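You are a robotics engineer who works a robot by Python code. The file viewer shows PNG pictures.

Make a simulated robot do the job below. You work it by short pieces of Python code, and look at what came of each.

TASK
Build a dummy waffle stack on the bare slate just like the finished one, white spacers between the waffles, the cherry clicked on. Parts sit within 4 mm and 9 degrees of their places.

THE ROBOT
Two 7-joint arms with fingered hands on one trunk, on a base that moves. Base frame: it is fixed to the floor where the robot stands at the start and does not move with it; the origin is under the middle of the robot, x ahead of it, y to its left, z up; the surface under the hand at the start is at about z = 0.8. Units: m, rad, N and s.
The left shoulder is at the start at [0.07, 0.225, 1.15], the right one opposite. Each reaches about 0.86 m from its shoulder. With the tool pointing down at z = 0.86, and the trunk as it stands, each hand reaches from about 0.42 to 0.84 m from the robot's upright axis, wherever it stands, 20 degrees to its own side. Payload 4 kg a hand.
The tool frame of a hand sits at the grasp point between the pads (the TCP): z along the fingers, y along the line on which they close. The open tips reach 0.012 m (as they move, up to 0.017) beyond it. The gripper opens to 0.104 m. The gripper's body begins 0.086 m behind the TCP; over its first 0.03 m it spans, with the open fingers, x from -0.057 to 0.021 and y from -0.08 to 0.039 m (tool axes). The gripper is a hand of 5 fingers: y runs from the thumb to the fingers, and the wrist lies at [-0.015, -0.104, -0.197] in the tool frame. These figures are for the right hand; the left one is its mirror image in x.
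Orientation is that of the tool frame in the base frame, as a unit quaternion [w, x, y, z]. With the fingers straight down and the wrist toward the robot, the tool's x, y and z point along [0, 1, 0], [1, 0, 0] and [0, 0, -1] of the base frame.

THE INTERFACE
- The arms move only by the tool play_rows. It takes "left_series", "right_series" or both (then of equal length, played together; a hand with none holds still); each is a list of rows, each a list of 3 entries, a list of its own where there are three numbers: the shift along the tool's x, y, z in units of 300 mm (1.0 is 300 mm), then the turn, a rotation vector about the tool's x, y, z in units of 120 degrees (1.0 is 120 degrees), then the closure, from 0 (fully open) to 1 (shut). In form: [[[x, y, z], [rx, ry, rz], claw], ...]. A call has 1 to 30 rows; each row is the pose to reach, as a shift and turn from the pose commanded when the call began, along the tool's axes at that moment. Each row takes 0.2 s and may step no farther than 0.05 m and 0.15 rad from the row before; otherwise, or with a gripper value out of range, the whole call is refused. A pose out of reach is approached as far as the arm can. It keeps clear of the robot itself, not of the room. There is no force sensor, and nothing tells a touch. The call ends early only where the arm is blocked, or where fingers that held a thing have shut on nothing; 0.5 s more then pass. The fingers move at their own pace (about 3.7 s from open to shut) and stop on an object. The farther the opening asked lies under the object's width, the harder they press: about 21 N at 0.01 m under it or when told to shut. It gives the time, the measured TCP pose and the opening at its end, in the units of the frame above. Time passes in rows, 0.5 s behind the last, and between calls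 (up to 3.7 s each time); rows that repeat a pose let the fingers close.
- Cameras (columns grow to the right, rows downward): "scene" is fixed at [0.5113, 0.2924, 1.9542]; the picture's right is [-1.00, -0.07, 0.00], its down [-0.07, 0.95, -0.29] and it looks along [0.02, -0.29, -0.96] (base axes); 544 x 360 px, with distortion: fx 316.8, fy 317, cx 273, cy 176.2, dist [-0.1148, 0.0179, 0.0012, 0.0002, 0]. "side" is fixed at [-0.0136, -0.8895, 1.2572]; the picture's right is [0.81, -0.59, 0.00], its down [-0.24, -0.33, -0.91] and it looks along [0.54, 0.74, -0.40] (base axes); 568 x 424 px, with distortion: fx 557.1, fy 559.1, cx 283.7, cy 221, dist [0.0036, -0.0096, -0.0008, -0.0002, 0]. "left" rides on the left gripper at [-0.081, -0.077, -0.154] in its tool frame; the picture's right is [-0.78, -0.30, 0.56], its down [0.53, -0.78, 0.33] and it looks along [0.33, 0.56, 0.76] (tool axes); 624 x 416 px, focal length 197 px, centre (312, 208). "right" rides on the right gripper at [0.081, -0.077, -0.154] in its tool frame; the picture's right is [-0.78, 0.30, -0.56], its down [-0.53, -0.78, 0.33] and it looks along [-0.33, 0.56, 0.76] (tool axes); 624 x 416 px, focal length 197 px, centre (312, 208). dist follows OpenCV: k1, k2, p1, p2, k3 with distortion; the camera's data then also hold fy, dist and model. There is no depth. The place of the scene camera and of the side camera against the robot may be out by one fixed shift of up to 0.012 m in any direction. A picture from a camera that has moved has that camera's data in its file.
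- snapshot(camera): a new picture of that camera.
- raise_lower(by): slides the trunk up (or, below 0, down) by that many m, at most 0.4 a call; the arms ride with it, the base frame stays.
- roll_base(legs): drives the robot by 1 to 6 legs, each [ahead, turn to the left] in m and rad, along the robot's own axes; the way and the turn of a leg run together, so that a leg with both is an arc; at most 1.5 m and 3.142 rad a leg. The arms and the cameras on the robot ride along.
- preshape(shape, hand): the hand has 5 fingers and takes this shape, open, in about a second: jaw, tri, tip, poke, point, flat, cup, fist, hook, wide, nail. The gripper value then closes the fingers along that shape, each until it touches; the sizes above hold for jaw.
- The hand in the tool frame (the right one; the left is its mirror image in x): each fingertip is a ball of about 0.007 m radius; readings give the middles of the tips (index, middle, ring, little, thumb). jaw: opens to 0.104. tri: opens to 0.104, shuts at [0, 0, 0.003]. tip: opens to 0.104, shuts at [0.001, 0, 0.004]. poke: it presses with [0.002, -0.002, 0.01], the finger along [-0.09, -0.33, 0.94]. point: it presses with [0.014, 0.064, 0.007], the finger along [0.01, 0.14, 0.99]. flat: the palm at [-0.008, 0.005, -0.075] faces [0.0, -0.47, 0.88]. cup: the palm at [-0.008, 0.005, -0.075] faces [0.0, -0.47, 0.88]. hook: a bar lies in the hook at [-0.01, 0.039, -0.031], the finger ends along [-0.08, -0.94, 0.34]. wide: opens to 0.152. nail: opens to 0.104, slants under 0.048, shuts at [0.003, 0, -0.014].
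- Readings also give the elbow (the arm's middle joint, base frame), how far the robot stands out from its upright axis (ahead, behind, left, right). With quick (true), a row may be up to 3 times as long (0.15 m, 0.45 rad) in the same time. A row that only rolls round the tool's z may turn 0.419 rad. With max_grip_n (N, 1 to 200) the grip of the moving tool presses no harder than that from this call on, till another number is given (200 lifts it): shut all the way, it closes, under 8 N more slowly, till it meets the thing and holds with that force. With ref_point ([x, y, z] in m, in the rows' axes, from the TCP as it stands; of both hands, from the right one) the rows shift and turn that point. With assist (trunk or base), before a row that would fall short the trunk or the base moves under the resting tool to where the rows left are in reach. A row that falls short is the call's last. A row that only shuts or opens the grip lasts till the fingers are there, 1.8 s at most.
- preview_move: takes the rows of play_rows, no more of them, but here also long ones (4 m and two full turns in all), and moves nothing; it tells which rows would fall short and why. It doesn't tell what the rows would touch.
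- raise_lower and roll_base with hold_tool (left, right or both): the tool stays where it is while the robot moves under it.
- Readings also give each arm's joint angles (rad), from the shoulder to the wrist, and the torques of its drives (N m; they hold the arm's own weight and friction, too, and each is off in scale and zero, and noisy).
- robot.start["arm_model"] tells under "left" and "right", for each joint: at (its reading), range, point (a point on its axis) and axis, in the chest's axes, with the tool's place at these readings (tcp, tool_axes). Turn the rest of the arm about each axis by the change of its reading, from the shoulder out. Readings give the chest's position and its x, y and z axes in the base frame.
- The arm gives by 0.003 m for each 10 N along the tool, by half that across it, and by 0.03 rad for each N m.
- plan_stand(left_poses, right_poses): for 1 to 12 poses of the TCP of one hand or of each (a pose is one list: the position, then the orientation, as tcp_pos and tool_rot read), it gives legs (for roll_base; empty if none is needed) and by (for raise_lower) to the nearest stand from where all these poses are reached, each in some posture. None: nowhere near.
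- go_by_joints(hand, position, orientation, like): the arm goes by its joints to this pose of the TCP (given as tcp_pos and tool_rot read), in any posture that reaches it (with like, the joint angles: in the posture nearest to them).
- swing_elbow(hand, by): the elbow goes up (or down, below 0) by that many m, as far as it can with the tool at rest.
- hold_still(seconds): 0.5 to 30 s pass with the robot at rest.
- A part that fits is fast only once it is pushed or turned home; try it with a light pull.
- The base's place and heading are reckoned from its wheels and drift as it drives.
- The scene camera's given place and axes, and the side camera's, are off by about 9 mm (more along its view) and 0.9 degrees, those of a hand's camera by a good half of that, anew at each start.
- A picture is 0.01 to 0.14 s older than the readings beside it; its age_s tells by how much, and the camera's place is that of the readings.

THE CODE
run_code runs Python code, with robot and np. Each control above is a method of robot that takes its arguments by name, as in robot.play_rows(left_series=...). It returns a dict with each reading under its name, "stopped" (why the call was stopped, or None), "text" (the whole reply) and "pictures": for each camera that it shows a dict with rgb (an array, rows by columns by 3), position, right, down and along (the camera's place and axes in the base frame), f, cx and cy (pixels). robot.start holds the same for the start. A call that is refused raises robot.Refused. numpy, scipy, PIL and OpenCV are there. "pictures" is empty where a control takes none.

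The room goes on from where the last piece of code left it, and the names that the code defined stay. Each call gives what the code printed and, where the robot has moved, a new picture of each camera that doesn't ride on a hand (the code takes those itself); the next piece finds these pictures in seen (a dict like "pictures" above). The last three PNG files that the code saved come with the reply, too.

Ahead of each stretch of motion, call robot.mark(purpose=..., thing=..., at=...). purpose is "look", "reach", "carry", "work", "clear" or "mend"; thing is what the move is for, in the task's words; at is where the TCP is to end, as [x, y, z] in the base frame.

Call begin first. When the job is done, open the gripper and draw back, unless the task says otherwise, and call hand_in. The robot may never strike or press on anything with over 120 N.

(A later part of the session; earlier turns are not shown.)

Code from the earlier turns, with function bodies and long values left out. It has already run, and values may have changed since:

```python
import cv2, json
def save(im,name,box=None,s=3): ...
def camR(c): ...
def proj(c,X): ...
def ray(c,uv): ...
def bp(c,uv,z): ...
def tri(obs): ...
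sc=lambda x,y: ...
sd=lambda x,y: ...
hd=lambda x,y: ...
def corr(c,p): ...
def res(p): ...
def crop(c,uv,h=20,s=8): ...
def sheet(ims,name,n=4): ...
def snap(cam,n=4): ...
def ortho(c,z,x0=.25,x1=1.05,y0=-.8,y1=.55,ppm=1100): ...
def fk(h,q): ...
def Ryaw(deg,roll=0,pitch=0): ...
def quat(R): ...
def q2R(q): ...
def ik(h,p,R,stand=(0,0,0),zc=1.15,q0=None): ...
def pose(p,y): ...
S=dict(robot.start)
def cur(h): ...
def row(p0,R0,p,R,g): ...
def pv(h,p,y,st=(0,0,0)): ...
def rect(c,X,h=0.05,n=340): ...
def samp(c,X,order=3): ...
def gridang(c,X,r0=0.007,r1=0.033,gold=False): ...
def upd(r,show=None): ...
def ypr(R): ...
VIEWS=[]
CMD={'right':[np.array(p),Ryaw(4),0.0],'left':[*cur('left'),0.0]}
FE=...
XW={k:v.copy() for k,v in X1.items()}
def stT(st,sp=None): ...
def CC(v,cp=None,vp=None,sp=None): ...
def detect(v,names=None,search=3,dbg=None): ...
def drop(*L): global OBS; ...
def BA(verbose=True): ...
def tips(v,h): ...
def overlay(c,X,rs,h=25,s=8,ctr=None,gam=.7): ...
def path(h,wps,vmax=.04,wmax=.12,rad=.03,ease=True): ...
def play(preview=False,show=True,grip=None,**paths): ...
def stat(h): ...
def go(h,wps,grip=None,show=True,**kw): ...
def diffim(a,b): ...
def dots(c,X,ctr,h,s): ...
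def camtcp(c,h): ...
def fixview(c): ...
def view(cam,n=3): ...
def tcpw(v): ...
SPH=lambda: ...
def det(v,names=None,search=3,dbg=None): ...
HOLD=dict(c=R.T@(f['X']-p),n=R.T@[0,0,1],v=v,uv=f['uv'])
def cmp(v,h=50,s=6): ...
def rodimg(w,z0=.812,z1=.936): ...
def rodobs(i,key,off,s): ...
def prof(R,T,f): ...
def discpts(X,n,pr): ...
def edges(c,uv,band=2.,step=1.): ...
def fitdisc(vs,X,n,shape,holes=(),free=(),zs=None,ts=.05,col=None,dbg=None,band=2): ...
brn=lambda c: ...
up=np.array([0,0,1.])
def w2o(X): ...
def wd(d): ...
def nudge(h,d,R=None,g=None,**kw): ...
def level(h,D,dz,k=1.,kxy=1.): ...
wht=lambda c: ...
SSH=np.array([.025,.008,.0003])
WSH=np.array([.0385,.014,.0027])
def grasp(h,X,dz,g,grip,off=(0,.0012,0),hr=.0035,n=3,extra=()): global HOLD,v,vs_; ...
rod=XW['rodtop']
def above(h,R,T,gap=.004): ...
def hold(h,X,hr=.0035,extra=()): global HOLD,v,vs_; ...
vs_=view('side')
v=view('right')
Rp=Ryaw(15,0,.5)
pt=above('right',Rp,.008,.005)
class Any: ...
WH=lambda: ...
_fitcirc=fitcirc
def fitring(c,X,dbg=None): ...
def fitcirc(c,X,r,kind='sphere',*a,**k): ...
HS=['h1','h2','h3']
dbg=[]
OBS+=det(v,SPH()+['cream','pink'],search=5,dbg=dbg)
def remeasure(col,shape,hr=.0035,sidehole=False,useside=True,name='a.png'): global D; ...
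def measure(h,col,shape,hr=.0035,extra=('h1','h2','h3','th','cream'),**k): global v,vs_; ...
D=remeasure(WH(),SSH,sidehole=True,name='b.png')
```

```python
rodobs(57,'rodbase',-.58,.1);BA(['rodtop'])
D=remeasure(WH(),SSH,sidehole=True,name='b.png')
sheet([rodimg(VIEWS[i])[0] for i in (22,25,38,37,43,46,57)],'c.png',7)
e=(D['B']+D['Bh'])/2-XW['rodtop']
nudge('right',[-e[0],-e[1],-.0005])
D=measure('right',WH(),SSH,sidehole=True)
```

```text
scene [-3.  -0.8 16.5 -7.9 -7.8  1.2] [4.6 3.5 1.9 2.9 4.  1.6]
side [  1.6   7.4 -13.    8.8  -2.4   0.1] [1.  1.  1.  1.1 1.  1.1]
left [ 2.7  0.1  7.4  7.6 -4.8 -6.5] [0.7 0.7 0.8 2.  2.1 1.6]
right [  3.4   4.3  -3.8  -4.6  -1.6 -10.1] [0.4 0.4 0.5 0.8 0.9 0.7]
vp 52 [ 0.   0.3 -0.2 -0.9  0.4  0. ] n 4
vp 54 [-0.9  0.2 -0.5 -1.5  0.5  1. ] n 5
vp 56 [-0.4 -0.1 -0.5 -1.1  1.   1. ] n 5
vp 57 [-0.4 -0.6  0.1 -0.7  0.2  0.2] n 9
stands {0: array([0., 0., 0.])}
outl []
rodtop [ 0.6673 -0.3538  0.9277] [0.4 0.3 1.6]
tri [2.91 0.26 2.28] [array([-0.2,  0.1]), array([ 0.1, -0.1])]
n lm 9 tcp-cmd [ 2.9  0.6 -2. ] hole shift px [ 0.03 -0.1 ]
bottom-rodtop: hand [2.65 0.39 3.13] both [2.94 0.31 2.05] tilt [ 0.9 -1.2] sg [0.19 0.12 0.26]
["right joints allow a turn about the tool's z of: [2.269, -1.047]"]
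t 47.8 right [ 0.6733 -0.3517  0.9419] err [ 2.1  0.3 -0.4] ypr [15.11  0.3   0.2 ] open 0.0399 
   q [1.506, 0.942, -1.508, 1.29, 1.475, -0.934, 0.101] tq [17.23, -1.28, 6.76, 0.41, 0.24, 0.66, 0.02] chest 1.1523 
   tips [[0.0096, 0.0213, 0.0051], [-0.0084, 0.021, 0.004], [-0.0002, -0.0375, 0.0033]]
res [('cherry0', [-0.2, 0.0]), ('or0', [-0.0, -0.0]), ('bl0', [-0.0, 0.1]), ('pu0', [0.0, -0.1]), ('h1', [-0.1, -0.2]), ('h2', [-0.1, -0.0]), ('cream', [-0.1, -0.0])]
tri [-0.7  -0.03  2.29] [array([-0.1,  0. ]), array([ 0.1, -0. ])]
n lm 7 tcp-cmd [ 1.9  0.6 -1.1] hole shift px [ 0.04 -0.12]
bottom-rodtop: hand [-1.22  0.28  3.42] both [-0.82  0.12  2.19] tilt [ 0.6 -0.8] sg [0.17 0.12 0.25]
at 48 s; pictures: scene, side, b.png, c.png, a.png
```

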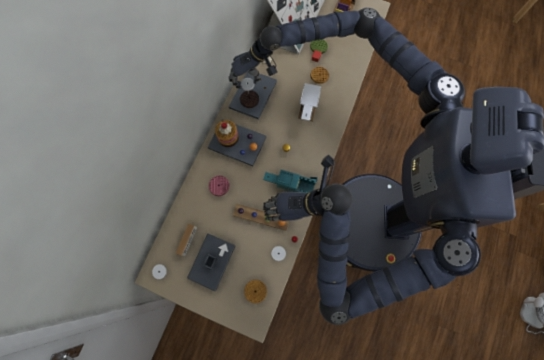

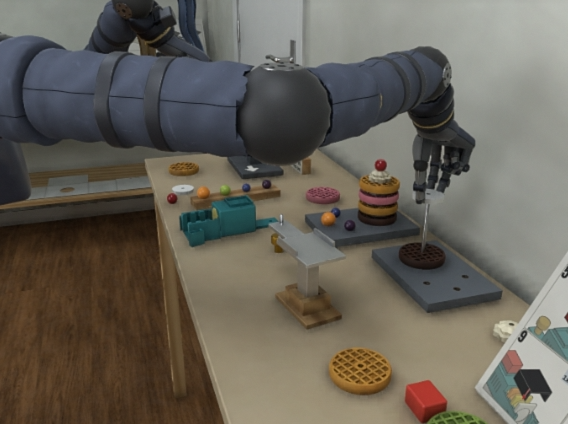

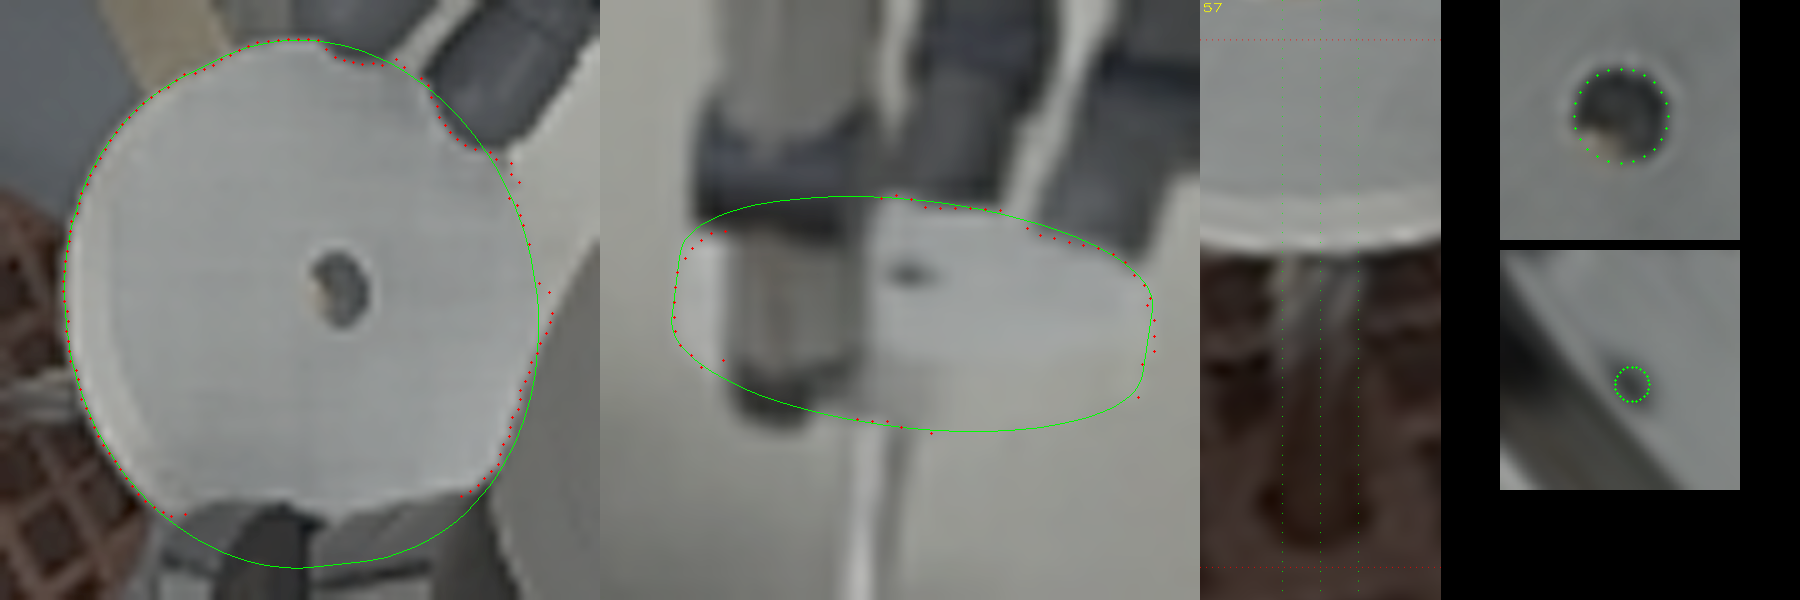

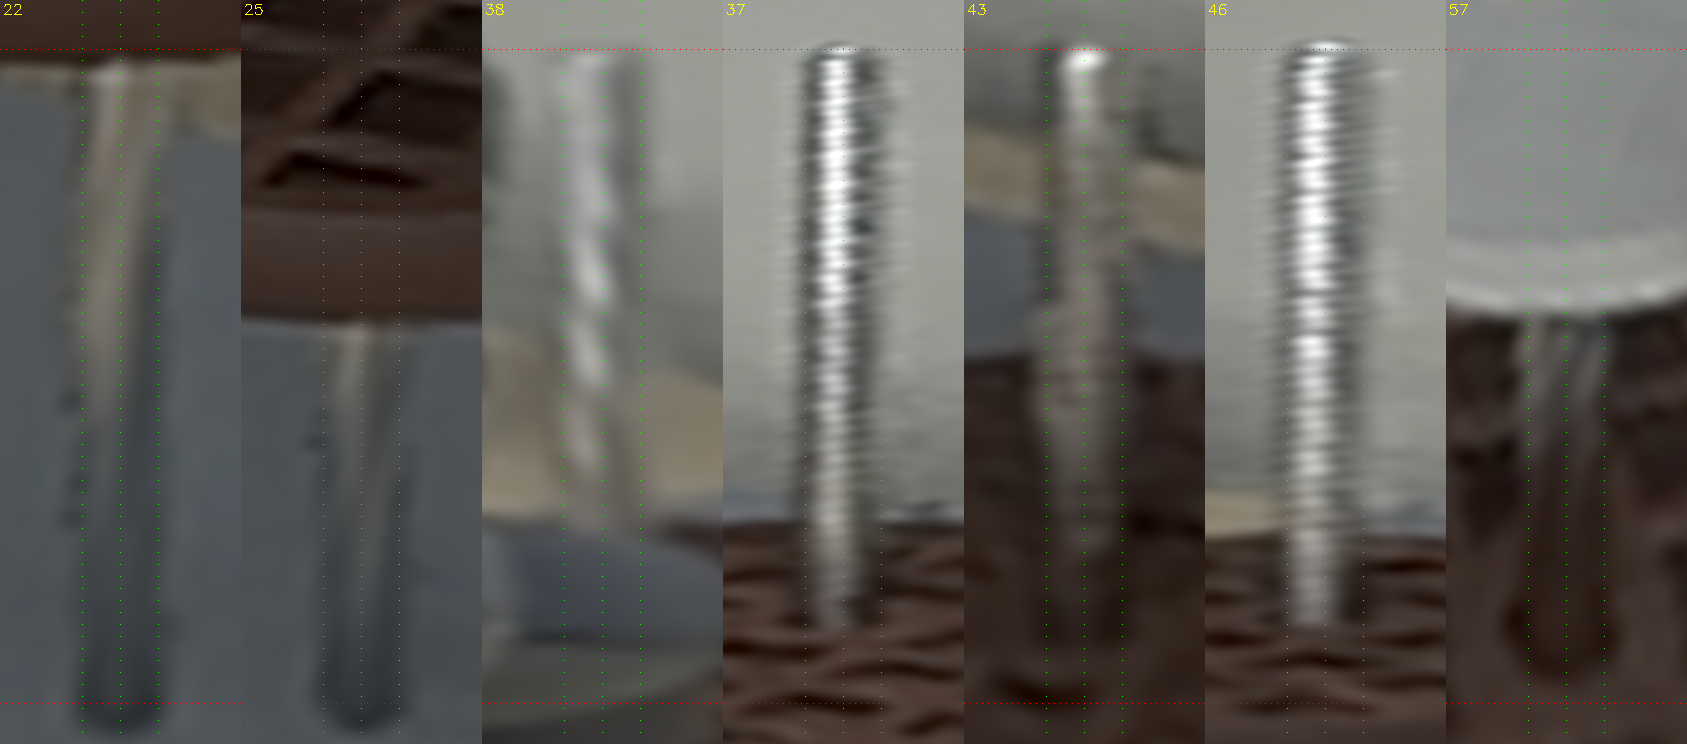

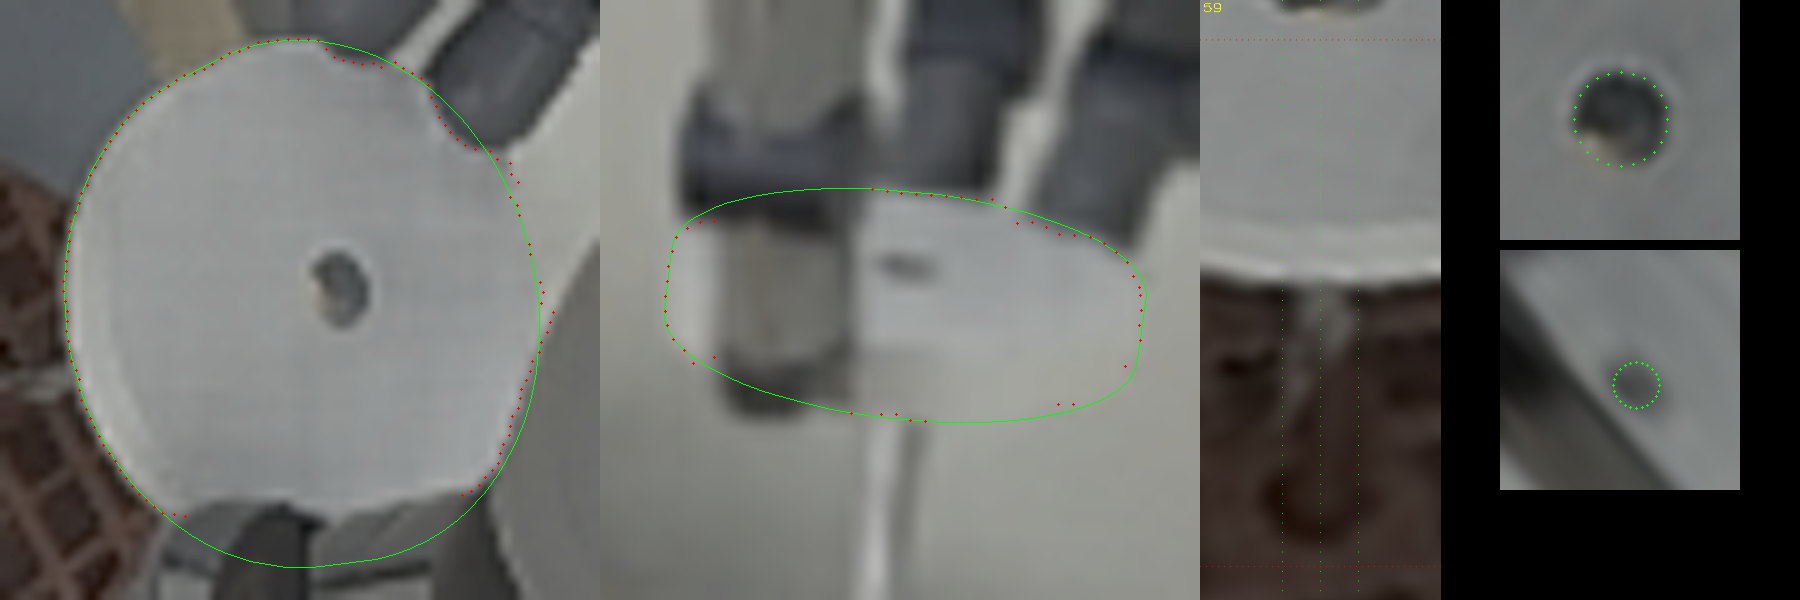

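```python
def thread(h,e,depth,step=.0025,first=.001):
    p0,R0,g=CMD[h];p1=p0+wd([-e[0],-e[1],0]);zs=np.r_[np.arange(first,depth-1e-4,step),depth]
    play(**{h:[(p1-[0,0,z],R0,g) for z in zs]})
thread('right',(D['B']-XW['rodtop'])*.85,.012)
D=measure('right',WH(),SSH)
```

```text
["right joints allow a turn about the tool's z of: [2.269, -1.047]"]
t 49.1 right [ 0.6745 -0.3532  0.9293] err [ 2.6 -1.1 -1. ] ypr [15.21  0.3   0.2 ] open 0.0395 
   q [1.485, 0.942, -1.508, 1.285, 1.47, -0.913, 0.098] tq [16.71, -0.48, 6.61, 0.41, 0.16, 0.74, 0.01] chest 1.1523 
   tips [[0.0096, 0.0213, 0.0051], [-0.0084, 0.021, 0.004], [-0.0002, -0.0375, 0.0033]]
res [('cherry0', [-0.1, 0.0]), ('or0', [-0.1, -0.0]), ('bl0', [-0.0, -0.0]), ('pu0', [0.0, -0.0]), ('h1', [-0.1, -0.1]), ('h2', [-0.1, 0.1]), ('cream', [-0.0, 0.1])]
n lm 7 tcp-cmd [ 1.6 -0.3 -0.6] hole shift px [ 0.05 -0.19]
bottom-rodtop: hand [-0.99 -0.56 -7.97] both [-0.29 -0.77 -9.52] tilt [ 0.4 -1.1] sg [0.22 0.13 0.33]
at 49 s; pictures: scene, side, a.png
```

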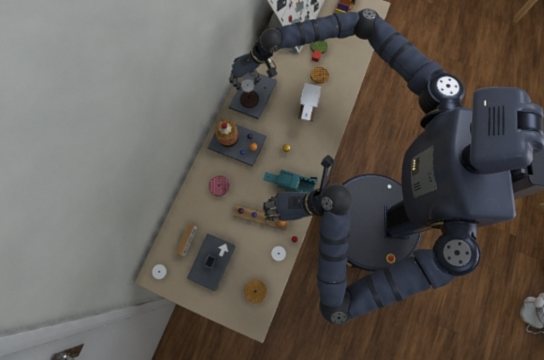

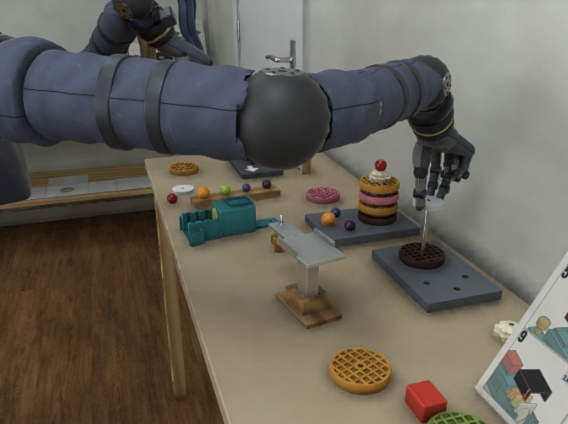

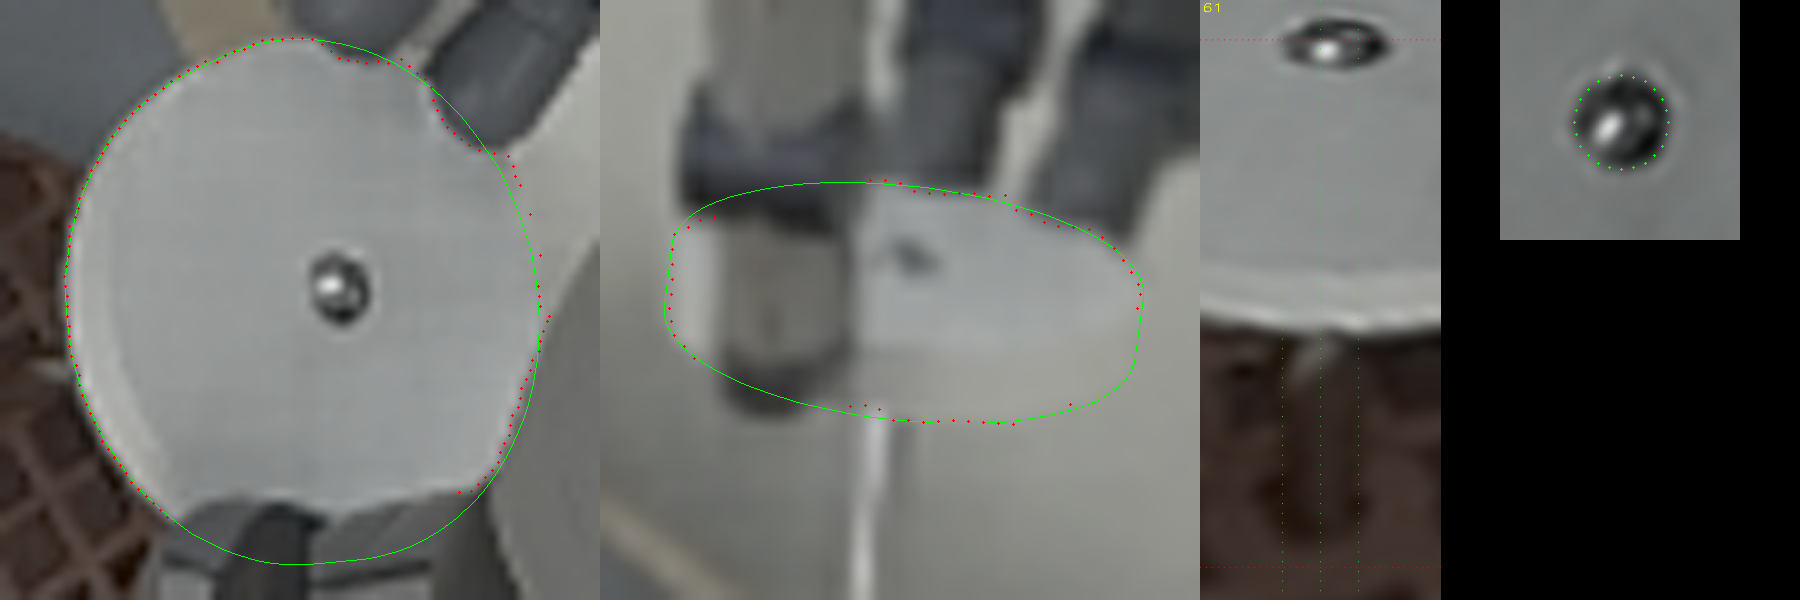

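```python
def lower_release(h,ztcp,g,thing,kxy=.6):
    p,R=tcpw(v);e=(D['B']-XW['rodtop'])*kxy
    P_=path(h,[(CMD[h][0]+wd([-e[0],-e[1],ztcp-p[2]]),None,None)],vmax=.011)
    assert play(preview=True,**{h:P_});play(**{h:P_});w=view(h)
    robot.mark(purpose='clear',thing=thing,at=(CMD[h][0]*[1,1,0]+[0,0,.96]).tolist())
    play(**{h:[(CMD[h][0],CMD[h][1],g)]});w2=view(h);w3=view('side')
    sheet([crop(w,(312,240),60,5),crop(w2,(312,240),60,5),crop(w3,(425,235),50,6)],'a.png',3)
lower_release('right',.866,.4,'white spacer')
```

```text
["right joints allow a turn about the tool's z of: [2.094, -0.873]"]
t 51.0 right [ 0.6735 -0.3524  0.8651] err [ 1.4 -0.7 -1.5] ypr [15.21  0.3   0.2 ] open 0.0395 
   q [1.363, 0.918, -1.513, 1.246, 1.435, -0.792, 0.091] tq [17.06, 0.4, 6.34, 0.66, 0.12, 0.81, 0.04] chest 1.1523 
   tips [[0.0096, 0.0213, 0.0051], [-0.0084, 0.021, 0.004], [0.0, -0.0374, 0.003]]
["right joints allow a turn about the tool's z of: [2.094, -0.873]"]
t 52.5 right [ 0.6737 -0.3524  0.8654] err [ 1.6 -0.7 -1.2] ypr [15.21  0.3   0.2 ] open 0.0636 
   q [1.363, 0.92, -1.513, 1.246, 1.433, -0.792, 0.091] tq [17.05, 0.83, 6.31, 0.79, 0.14, 0.72, 0.06] chest 1.1523 
   tips [[0.0085, 0.0373, 0.0036], [-0.0094, 0.0385, 0.0048], [-0.0004, -0.0391, 0.0032]]
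at 53 s; pictures: scene, side, a.png
```

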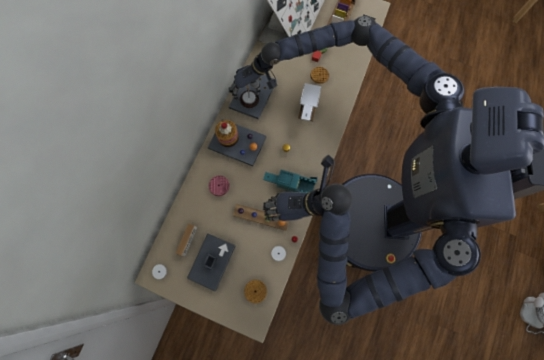

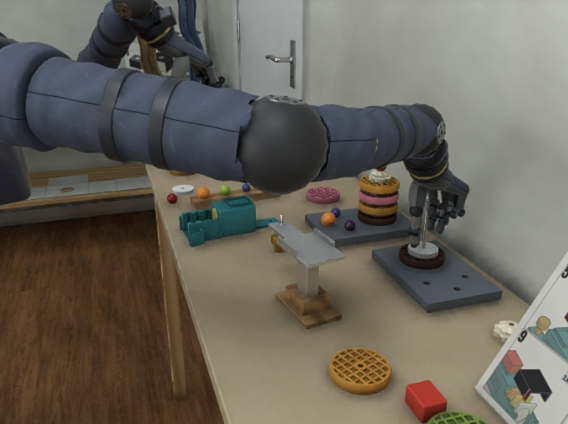

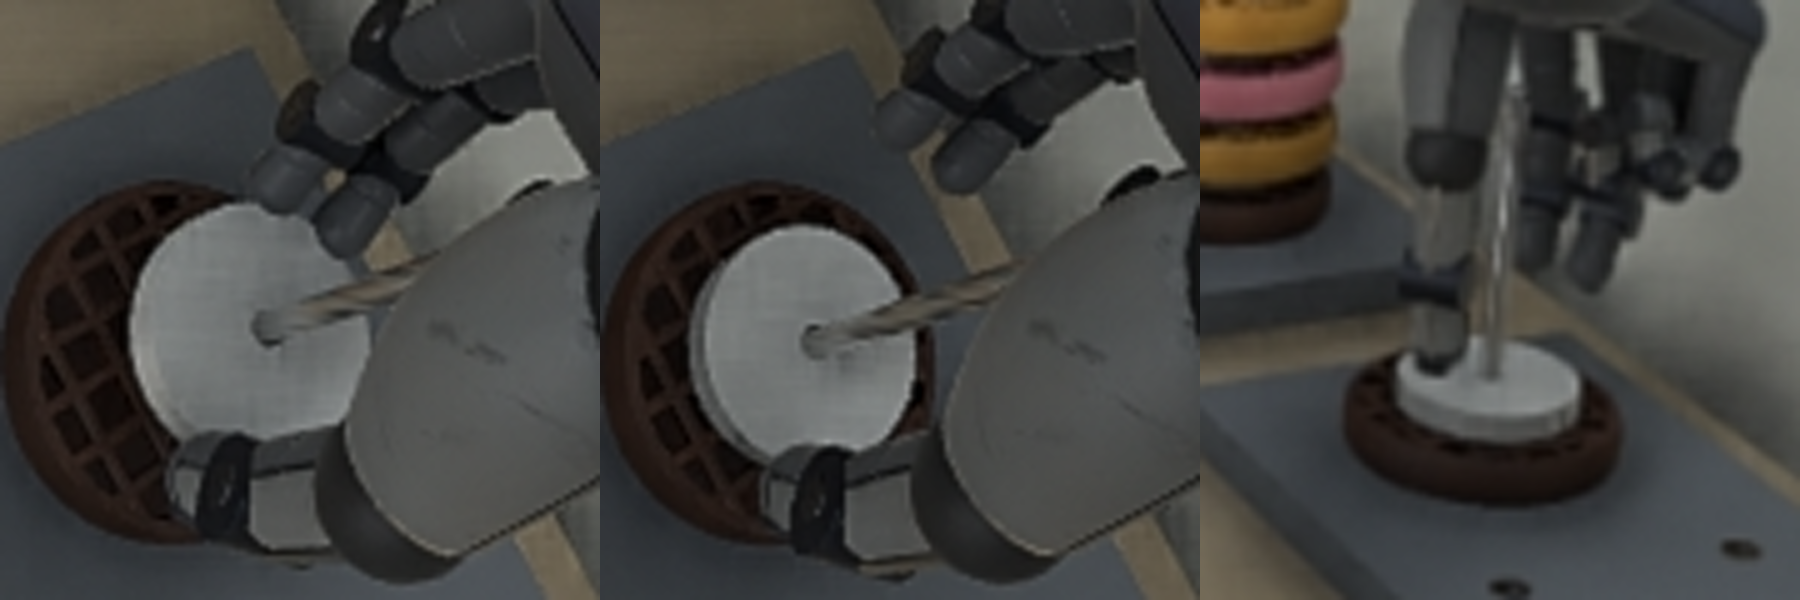

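```python
s_=XW['goldR'];Rg=Ryaw(30,0,0);p0=CMD['right'][0]
robot.mark(purpose='reach',thing='gold waffle',at=[s_[0],s_[1],.8135])
go('right',[(p0+[-.004,0,.105],None,.25),([s_[0]+.04,s_[1]+.005,.95],Rg,.12),([s_[0],s_[1],.875],Rg,.12),([s_[0],s_[1],.832],Rg,.12)],vmax=.04,rad=.028)
v=view('right');vs_=view('side');dbg=[]
OBS+=det(v,SPH()+['goldR','h1','h2','cream'],dbg=dbg);BA(['goldR']);print(tcpw(v)[0],gridang(CC(v),XW['goldR'],.007,.025))
sheet(dbg,'b.png',7);save(v['rgb'],'a.png',None,2)
```

```text
["right joints allow a turn about the tool's z of: [0.175, -2.618]"]
t 56.1 right [ 0.3898 -0.4971  0.8317] err [ 1.5  2.8 -0.3] ypr [29.84 -0.26  0.02] open 0.0933 
   q [1.349, 1.77, -1.782, 1.799, 2.025, -0.614, -0.826] tq [4.3, 2.44, 6.33, 0.88, 0.42, 0.44, 0.1] chest 1.1508 
   tips [[0.0091, 0.053, 0.0037], [-0.0077, 0.0519, 0.0038], [-0.0001, -0.0539, 0.0024]]
scene [-3.1 -1.  15.7 -7.9 -7.8  2. ] [4.6 3.5 1.9 2.9 4.  1.6]
side [  0.9   7.6 -13.7   8.9  -1.7   0. ] [1.  1.  0.9 1.1 1.  1.1]
left [ 2.6  0.2  7.3  8.3 -4.4 -6.2] [0.7 0.7 0.8 2.  2.1 1.6]
right [ 3.2  4.7 -4.1 -5.  -1.2 -9.6] [0.4 0.3 0.5 0.8 0.8 0.6]
vp 57 [-0.2 -0.9  0.2 -0.8  0.2 -0. ] n 9
vp 59 [-0.1  0.5 -0.4 -0.1 -0.3  0.7] n 7
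vp 61 [-0.9  0.6 -0.1  0.3  0.6  0.6] n 7
vp 66 [-0.1 -0.2 -0.2 -0.2  0.5 -0.2] n 2
stands {0: array([0., 0., 0.])}
outl []
goldR [ 0.3884 -0.4998  0.8152] [0.4 0.4 0.5]
[ 0.3902 -0.4965  0.8317] (np.float64(0.0), np.float64(66.5))
at 56 s; pictures: scene, side, b.png, a.png
```

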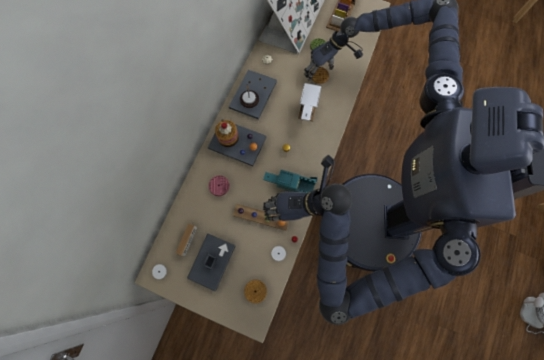

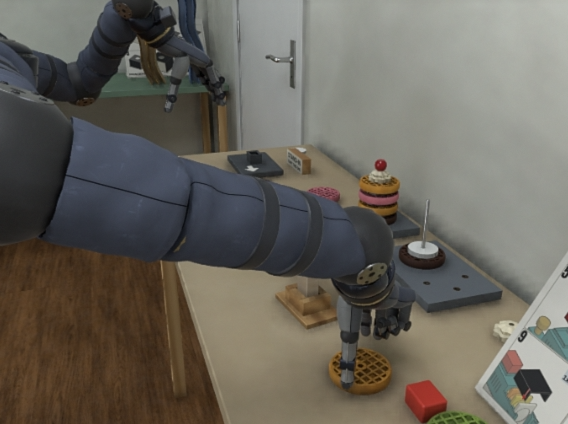

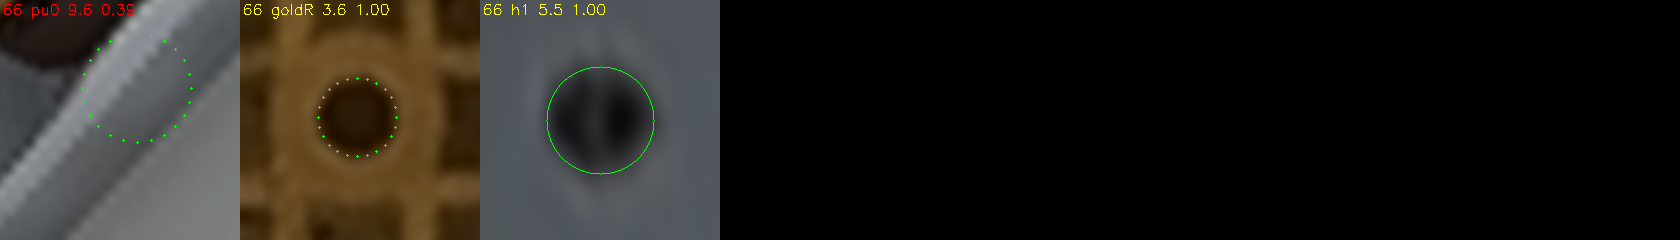

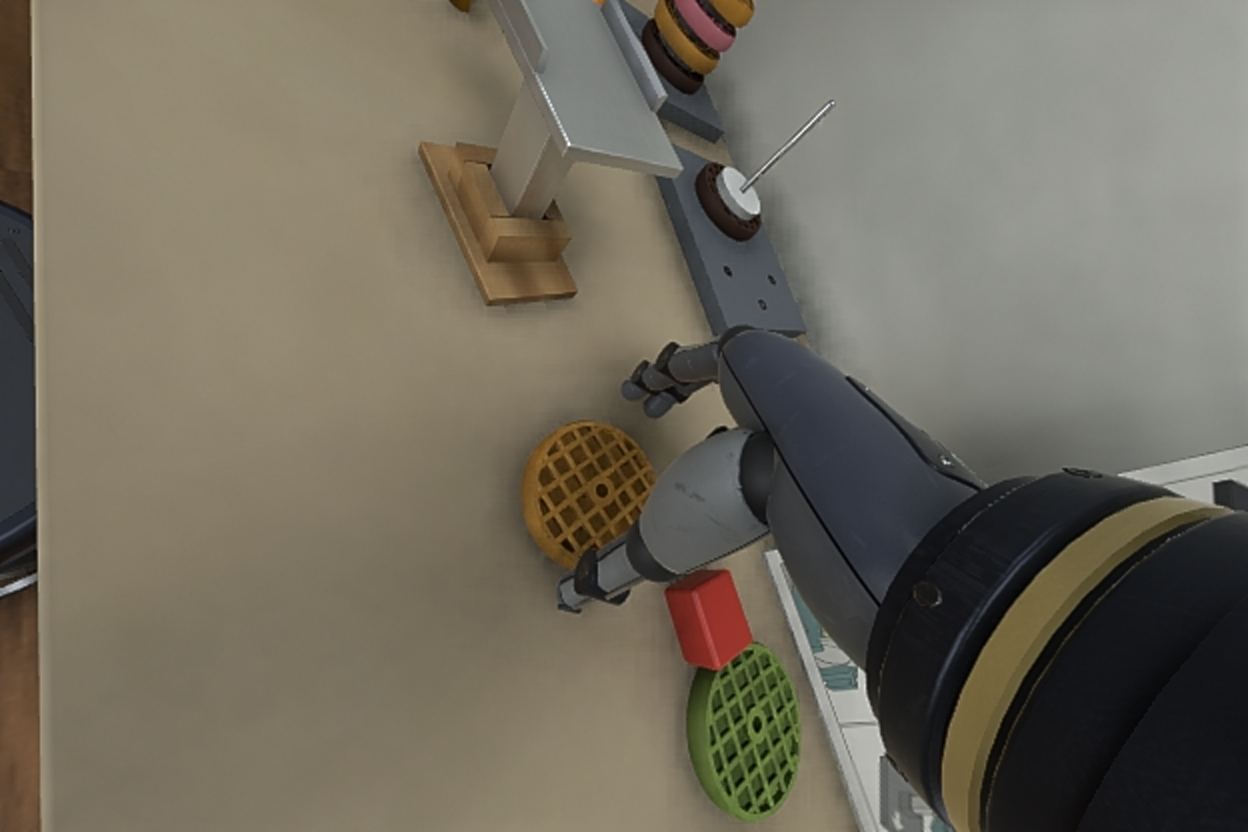

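```python
FE.pop('goldR')
grasp('right',XW['goldR'],-.002,1.0,8,off=(0,0,0),n=3,extra=HS)
print(gridang(CC(v),tcpw(v)[0]+tcpw(v)[1]@HOLD['c'],.007,.025))
assert .066<S['right_opening']<.079
robot.mark(purpose='carry',thing='gold waffle',at=[rod[0],rod[1],0.864])
Rp=Ryaw(11.5,0,0);pt=above('right',Rp,.014,.005)-[.0015,0,0];p0=CMD['right'][0]
go('right',[(p0+[.003,0,.04],None,None),([.52,-.47,.945],Ryaw(22),None),([.6,-.405,.972],Ryaw(16),None),(pt+[0,0,.022],Rp,None),(pt,Rp,None)],vmax=.027,rad=.018)
gld=lambda c:(c[:,2]<.55*c[:,0])
D=measure('right',gld,WSH)
```

```text
["right joints allow a turn about the tool's z of: [0.175, -2.618]"]
t 58.7 right [ 0.3856 -0.5025  0.8125] err [-0.8  0.7 -1. ] ypr [29.84 -0.31 -0.08] open 0.0704 
   q [1.339, 1.752, -1.831, 1.765, 2.08, -0.571, -0.902] tq [4.61, 1.96, 6.1, 0.56, 0.52, 0.5, 0.06] chest 1.1508 
   tips [[0.0092, 0.0411, 0.0041], [-0.0091, 0.0407, 0.004], [-0.0004, -0.0447, 0.0026]]
tcp [ 0.386  -0.5025  0.8127] wanted [ 0.3884 -0.4998  0.8132]
moved [-3.7 -2.   0. ] in hand [ 0.0013 -0.0008 -0.0025] 0.0035705496304983884 1.0
(np.float64(0.0), np.float64(35.3))
["right joints allow a turn about the tool's z of: [2.269, -1.222]"]
t 62.7 right [ 0.6664 -0.3546  0.9445] err [-0.1  0.7  0.2] ypr [11.61 -0.02  0.16] open 0.0719 
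   q [1.543, 0.972, -1.559, 1.349, 1.428, -0.922, 0.22] tq [16.68, -1.06, 6.87, 0.64, -0.01, 0.84, 0.11] chest 1.1511 
   tips [[0.0092, 0.0411, 0.0041], [-0.0091, 0.0407, 0.004], [-0.0004, -0.0447, 0.0026]]
res [('cherry0', [0.0, 0.2]), ('or0', [-0.0, -0.0]), ('bl0', [0.0, -0.0]), ('pu0', [0.0, -0.1]), ('h1', [0.1, 0.1]), ('h2', [0.0, 0.0]), ('cream', [0.0, -0.0])]
n lm 7 tcp-cmd [ 0.5  0.7 -0.1] hole shift px [-0.33  0.27]
bottom-rodtop: hand [-1.55  0.77  4.88] both [-1.02  0.9   4.46] tilt [-0.8 -0.6] sg [0.16 0.1  0.21]
at 63 s; pictures: scene, side, a.png
```

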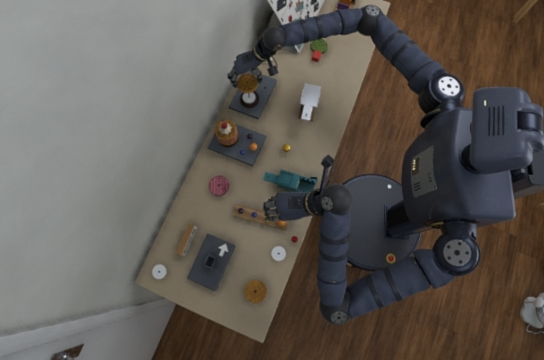

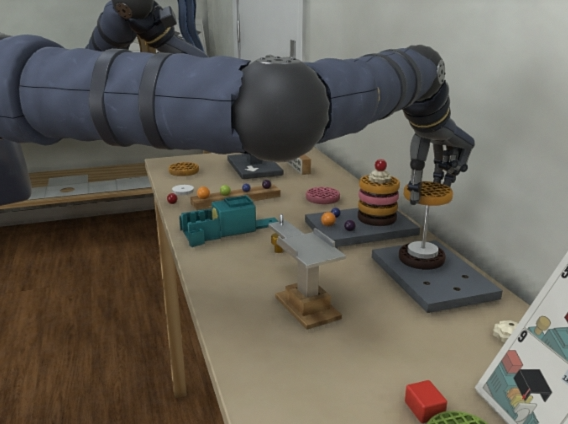

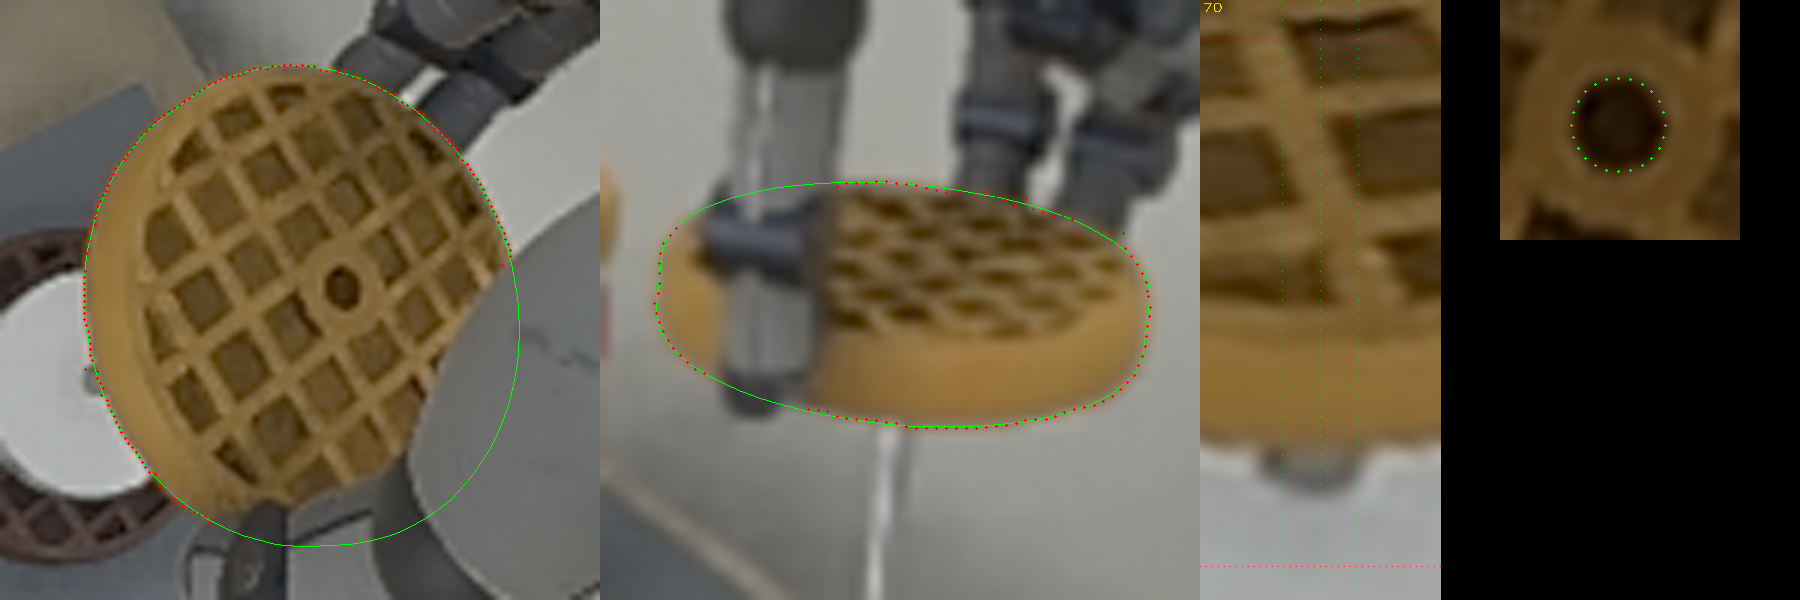

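```python
def centre_thread(h,col,shape,depth,tol=.0011,**k):
    global D
    for it in range(3):
        e=D['B']-XW['rodtop']
        if np.hypot(*e[:2])<tol and e[2]<.0035: break
        nudge(h,[-e[0]*.9,-e[1]*.9,min(0,.0017-e[2])],show=False);D=measure(h,col(),shape,**k)
    else: print('not centred');return False
    thread(h,e*.8,depth);D=measure(h,col(),shape,**k);return True
centre_thread('right',lambda:gld,WSH,.010)
```

```text
["right joints allow a turn about the tool's z of: [2.269, -1.047]"]
res [('cherry0', [-0.2, -0.0]), ('or0', [0.0, 0.0]), ('bl0', [-0.0, 0.0]), ('pu0', [0.0, -0.0]), ('h1', [-0.1, -0.0]), ('h2', [-0.1, 0.0]), ('cream', [0.0, 0.1])]
n lm 7 tcp-cmd [ 0.9  0.3 -0.3] hole shift px [-0.34  0.27]
bottom-rodtop: hand [-0.37 -0.32  1.93] both [ 0.14 -0.16  1.57] tilt [-0.7 -0.6] sg [0.16 0.1  0.2 ]
["right joints allow a turn about the tool's z of: [2.269, -1.047]"]
t 64.8 right [ 0.6684 -0.3561  0.931 ] err [ 1.1 -0.1 -0.5] ypr [11.61 -0.02  0.16] open 0.0719 
   q [1.517, 0.97, -1.559, 1.339, 1.422, -0.895, 0.213] tq [16.53, -0.64, 6.97, 0.12, 0.13, 0.86, 0.01] chest 1.1511 
   tips [[0.0092, 0.0411, 0.0041], [-0.0091, 0.0407, 0.004], [-0.0004, -0.0447, 0.0026]]
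res [('cherry0', [-0.1, 0.1]), ('or0', [-0.0, -0.0]), ('bl0', [0.0, 0.0]), ('pu0', [0.1, -0.0]), ('h1', [0.1, -0.0]), ('h2', [0.1, -0.0]), ('cream', [0.0, -0.0])]
n lm 7 tcp-cmd [ 1.2  0.1 -0.3] hole shift px [-0.31  0.3 ]
bottom-rodtop: hand [-0.19 -0.47 -8.09] both [ 0.28 -0.19 -8.39] tilt [-0.7 -0.8] sg [0.16 0.1  0.22]
at 65 s; pictures: scene, side, a.png
```

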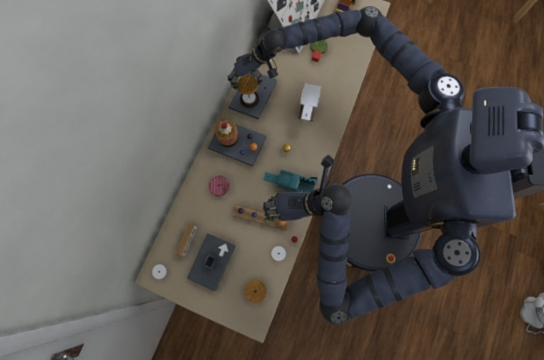

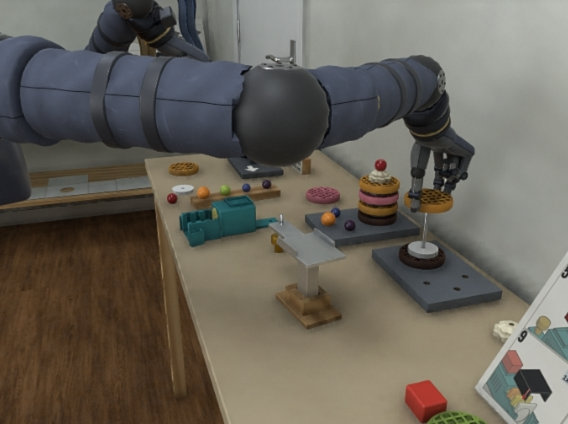

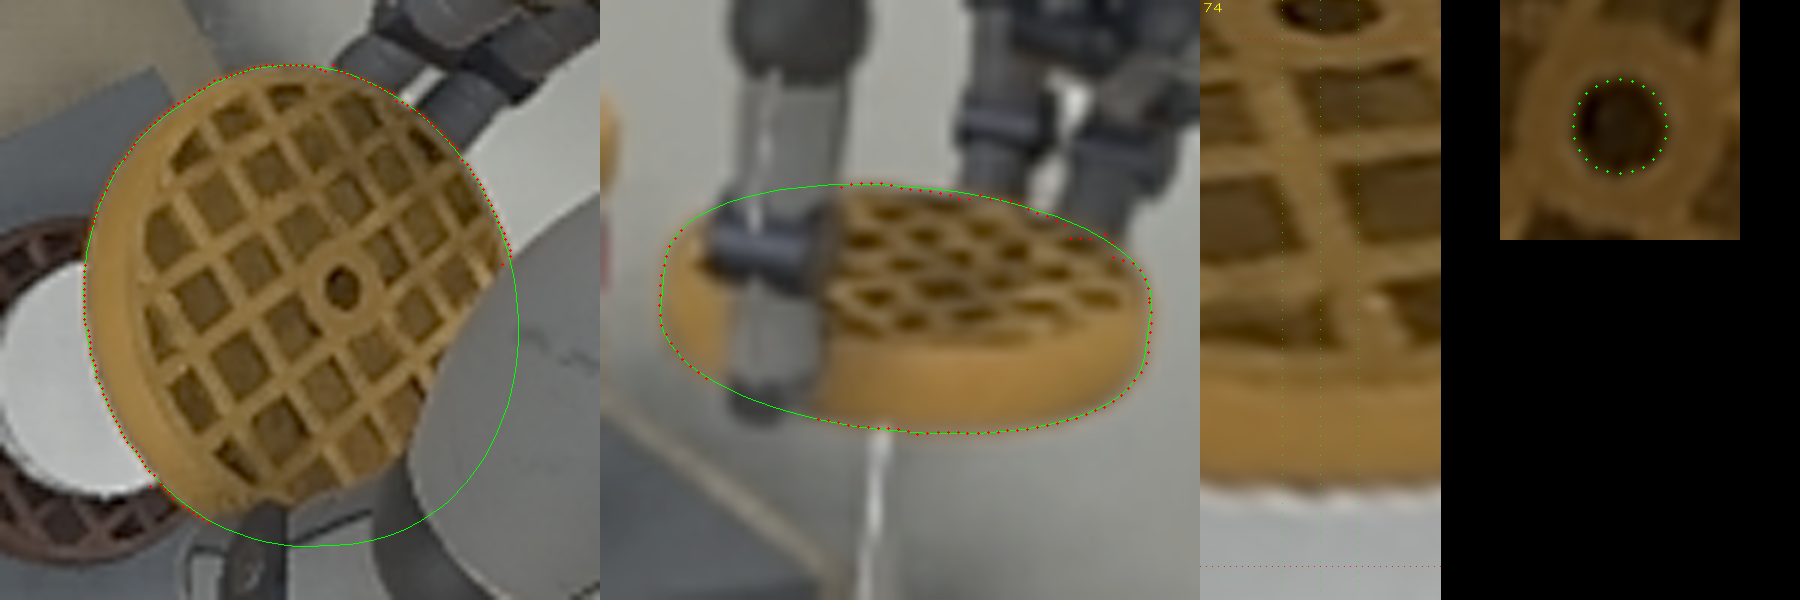

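```python
lower_release('right',.8615,.12,'gold waffle')
w=VIEWS[-2];w3=VIEWS[-1];OBS+=det(w,SPH()+HS+['cream']);BA(False)
d=fitdisc([w,w3],XW['rodbase']+[0,0,.036],up,WSH,col=gld);print((d['X']-XW['rodbase'])*1e3,np.degrees(d['n'][:2]),gridang(CC(w),d['X'],.008,.025))
```

```text
["right joints allow a turn about the tool's z of: [2.094, -1.047]"]
t 66.9 right [ 0.6681 -0.3562  0.8606] err [ 0.9 -0.3 -1.2] ypr [11.61 -0.02  0.16] open 0.0705 
   q [1.384, 0.942, -1.567, 1.297, 1.37, -0.763, 0.223] tq [16.91, 1.08, 6.88, 0.37, 0.19, 0.85, 0.03] chest 1.1511 
   tips [[0.0092, 0.0411, 0.0041], [-0.0091, 0.0407, 0.004], [-0.0004, -0.0447, 0.0026]]
["right joints allow a turn about the tool's z of: [2.094, -1.047]"]
t 68.4 right [ 0.6691 -0.3561  0.8617] err [ 1.9 -0.2 -0.1] ypr [11.61 -0.02  0.16] open 0.0898 
   q [1.384, 0.944, -1.567, 1.297, 1.37, -0.763, 0.223] tq [16.66, 0.56, 6.39, 0.64, 0.09, 0.73, 0.05] chest 1.1511 
   tips [[0.0093, 0.0524, 0.0043], [-0.0087, 0.0524, 0.0044], [-0.0005, -0.0531, 0.0033]]
[ 0.5237 -0.221  35.9144] [-0.3866  0.7041] (np.float64(-19.0), np.float64(28.0))
at 68 s; pictures: scene, side, a.png
```

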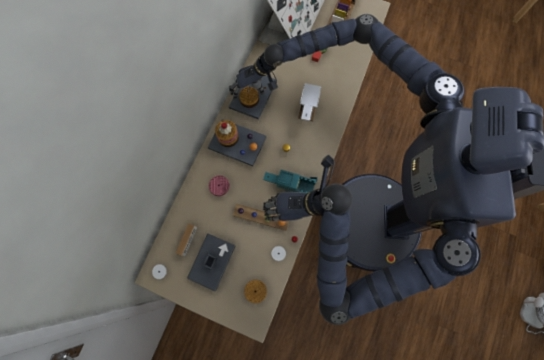

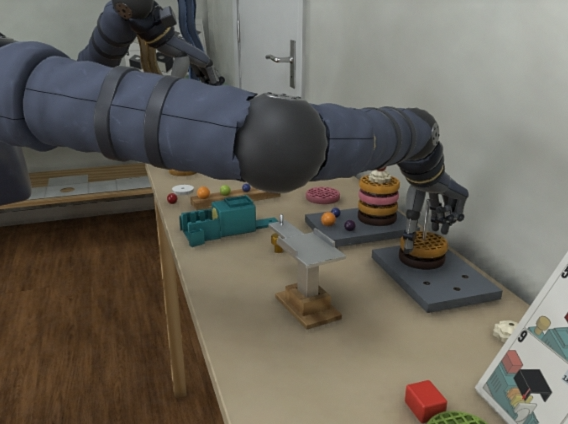

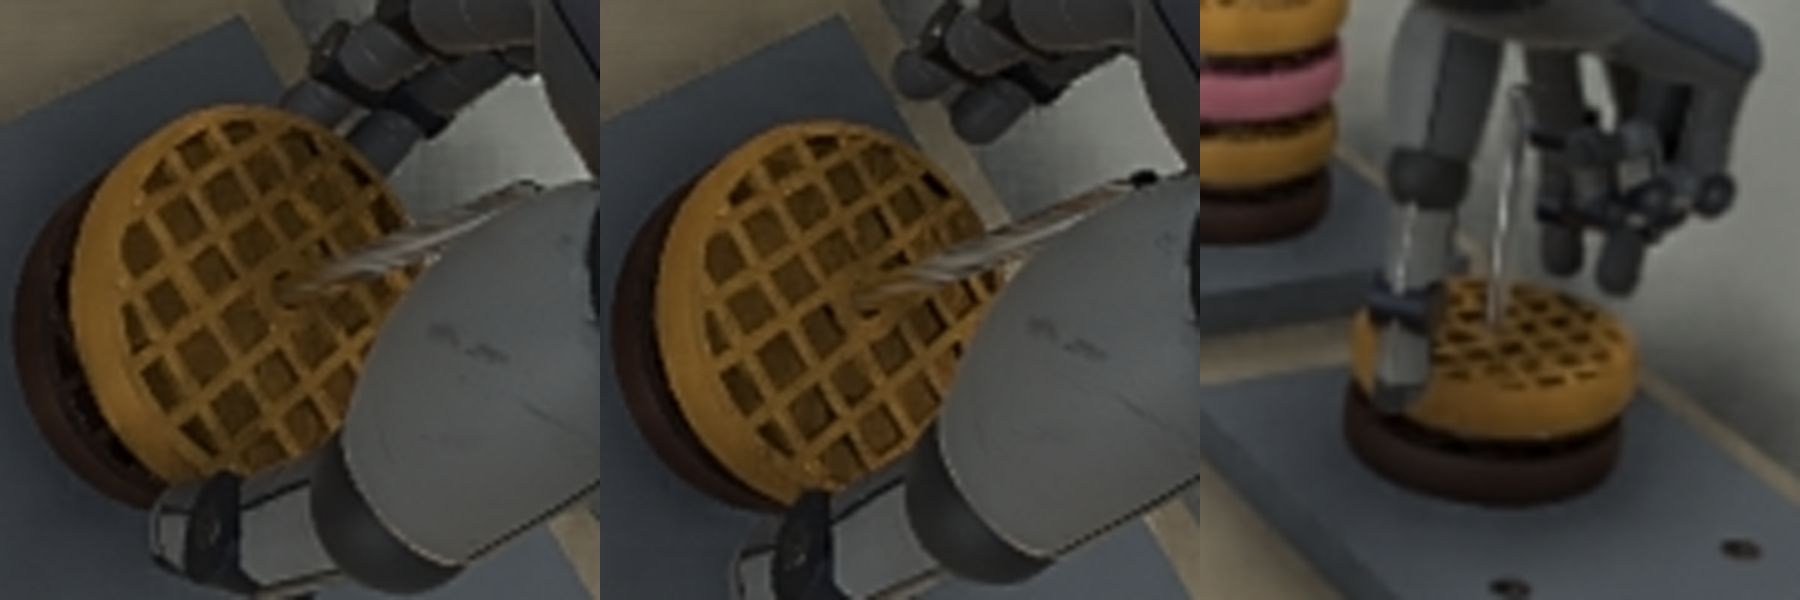

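```python
s_=XW['spM'];Rg=Ryaw(-25,0,.4)
robot.mark(purpose='reach',thing='white spacer',at=[s_[0],s_[1],.811])
p0=CMD['right'][0]
PR=path('right',[(p0+[0,0,.11],None,None),([.52,-.345,1.10],Ryaw(12),None)],vmax=.04,rad=.035)
PL=path('left',[([s_[0],s_[1]-.005,.90],Rg,.4),([s_[0],s_[1],.83],Rg,.4)],vmax=.032,rad=.035)
assert play(preview=True,left=PL,right=PR)
upd(robot.preshape(shape='tri',hand='left'))
play(left=PL,right=PR)
v=view('left');vs_=view('side');dbg=[]
new=det(v,SPH()+['spM','th','pink'],search=5,dbg=dbg)
sheet(dbg,'b.png',7);save(v['rgb'],'a.png',None,2)
```

```text
["left joints allow a turn about the tool's z of: [3.316, -2.443]", "right joints allow a turn about the tool's z of: [2.793, -2.269]"]
t 71.8 left [0.5074 0.2333 0.83  ] err [-1.7  0.8  0. ] ypr [-24.91   0.54   0.21] open 0.0637 
   q [0.716, 1.051, -0.932, 2.009, 0.899, -1.023, 0.452] tq [13.27, 7.55, 7.9, 2.88, -0.34, 0.58, 0.04] chest 1.1507 
   tips [[-0.0082, 0.0384, 0.0038], [0.0094, 0.0371, 0.0039], [0.0004, -0.0388, 0.003]]
t 71.8 right [ 0.5233 -0.3452  1.0992] err [ 3.3 -0.2 -0.8] ypr [12.02 -0.23 -0.11] open 0.0898 
   q [1.833, 1.286, -1.419, 1.873, 1.513, -1.332, 0.403] tq [11.29, -4.64, 6.29, -0.95, 0.0, 0.71, 0.03] chest 1.1507 
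   tips [[0.0093, 0.0524, 0.0043], [-0.0095, 0.0523, 0.0033], [0.0001, -0.0535, 0.0034]]
at 72 s; pictures: scene, side, b.png, a.png
```

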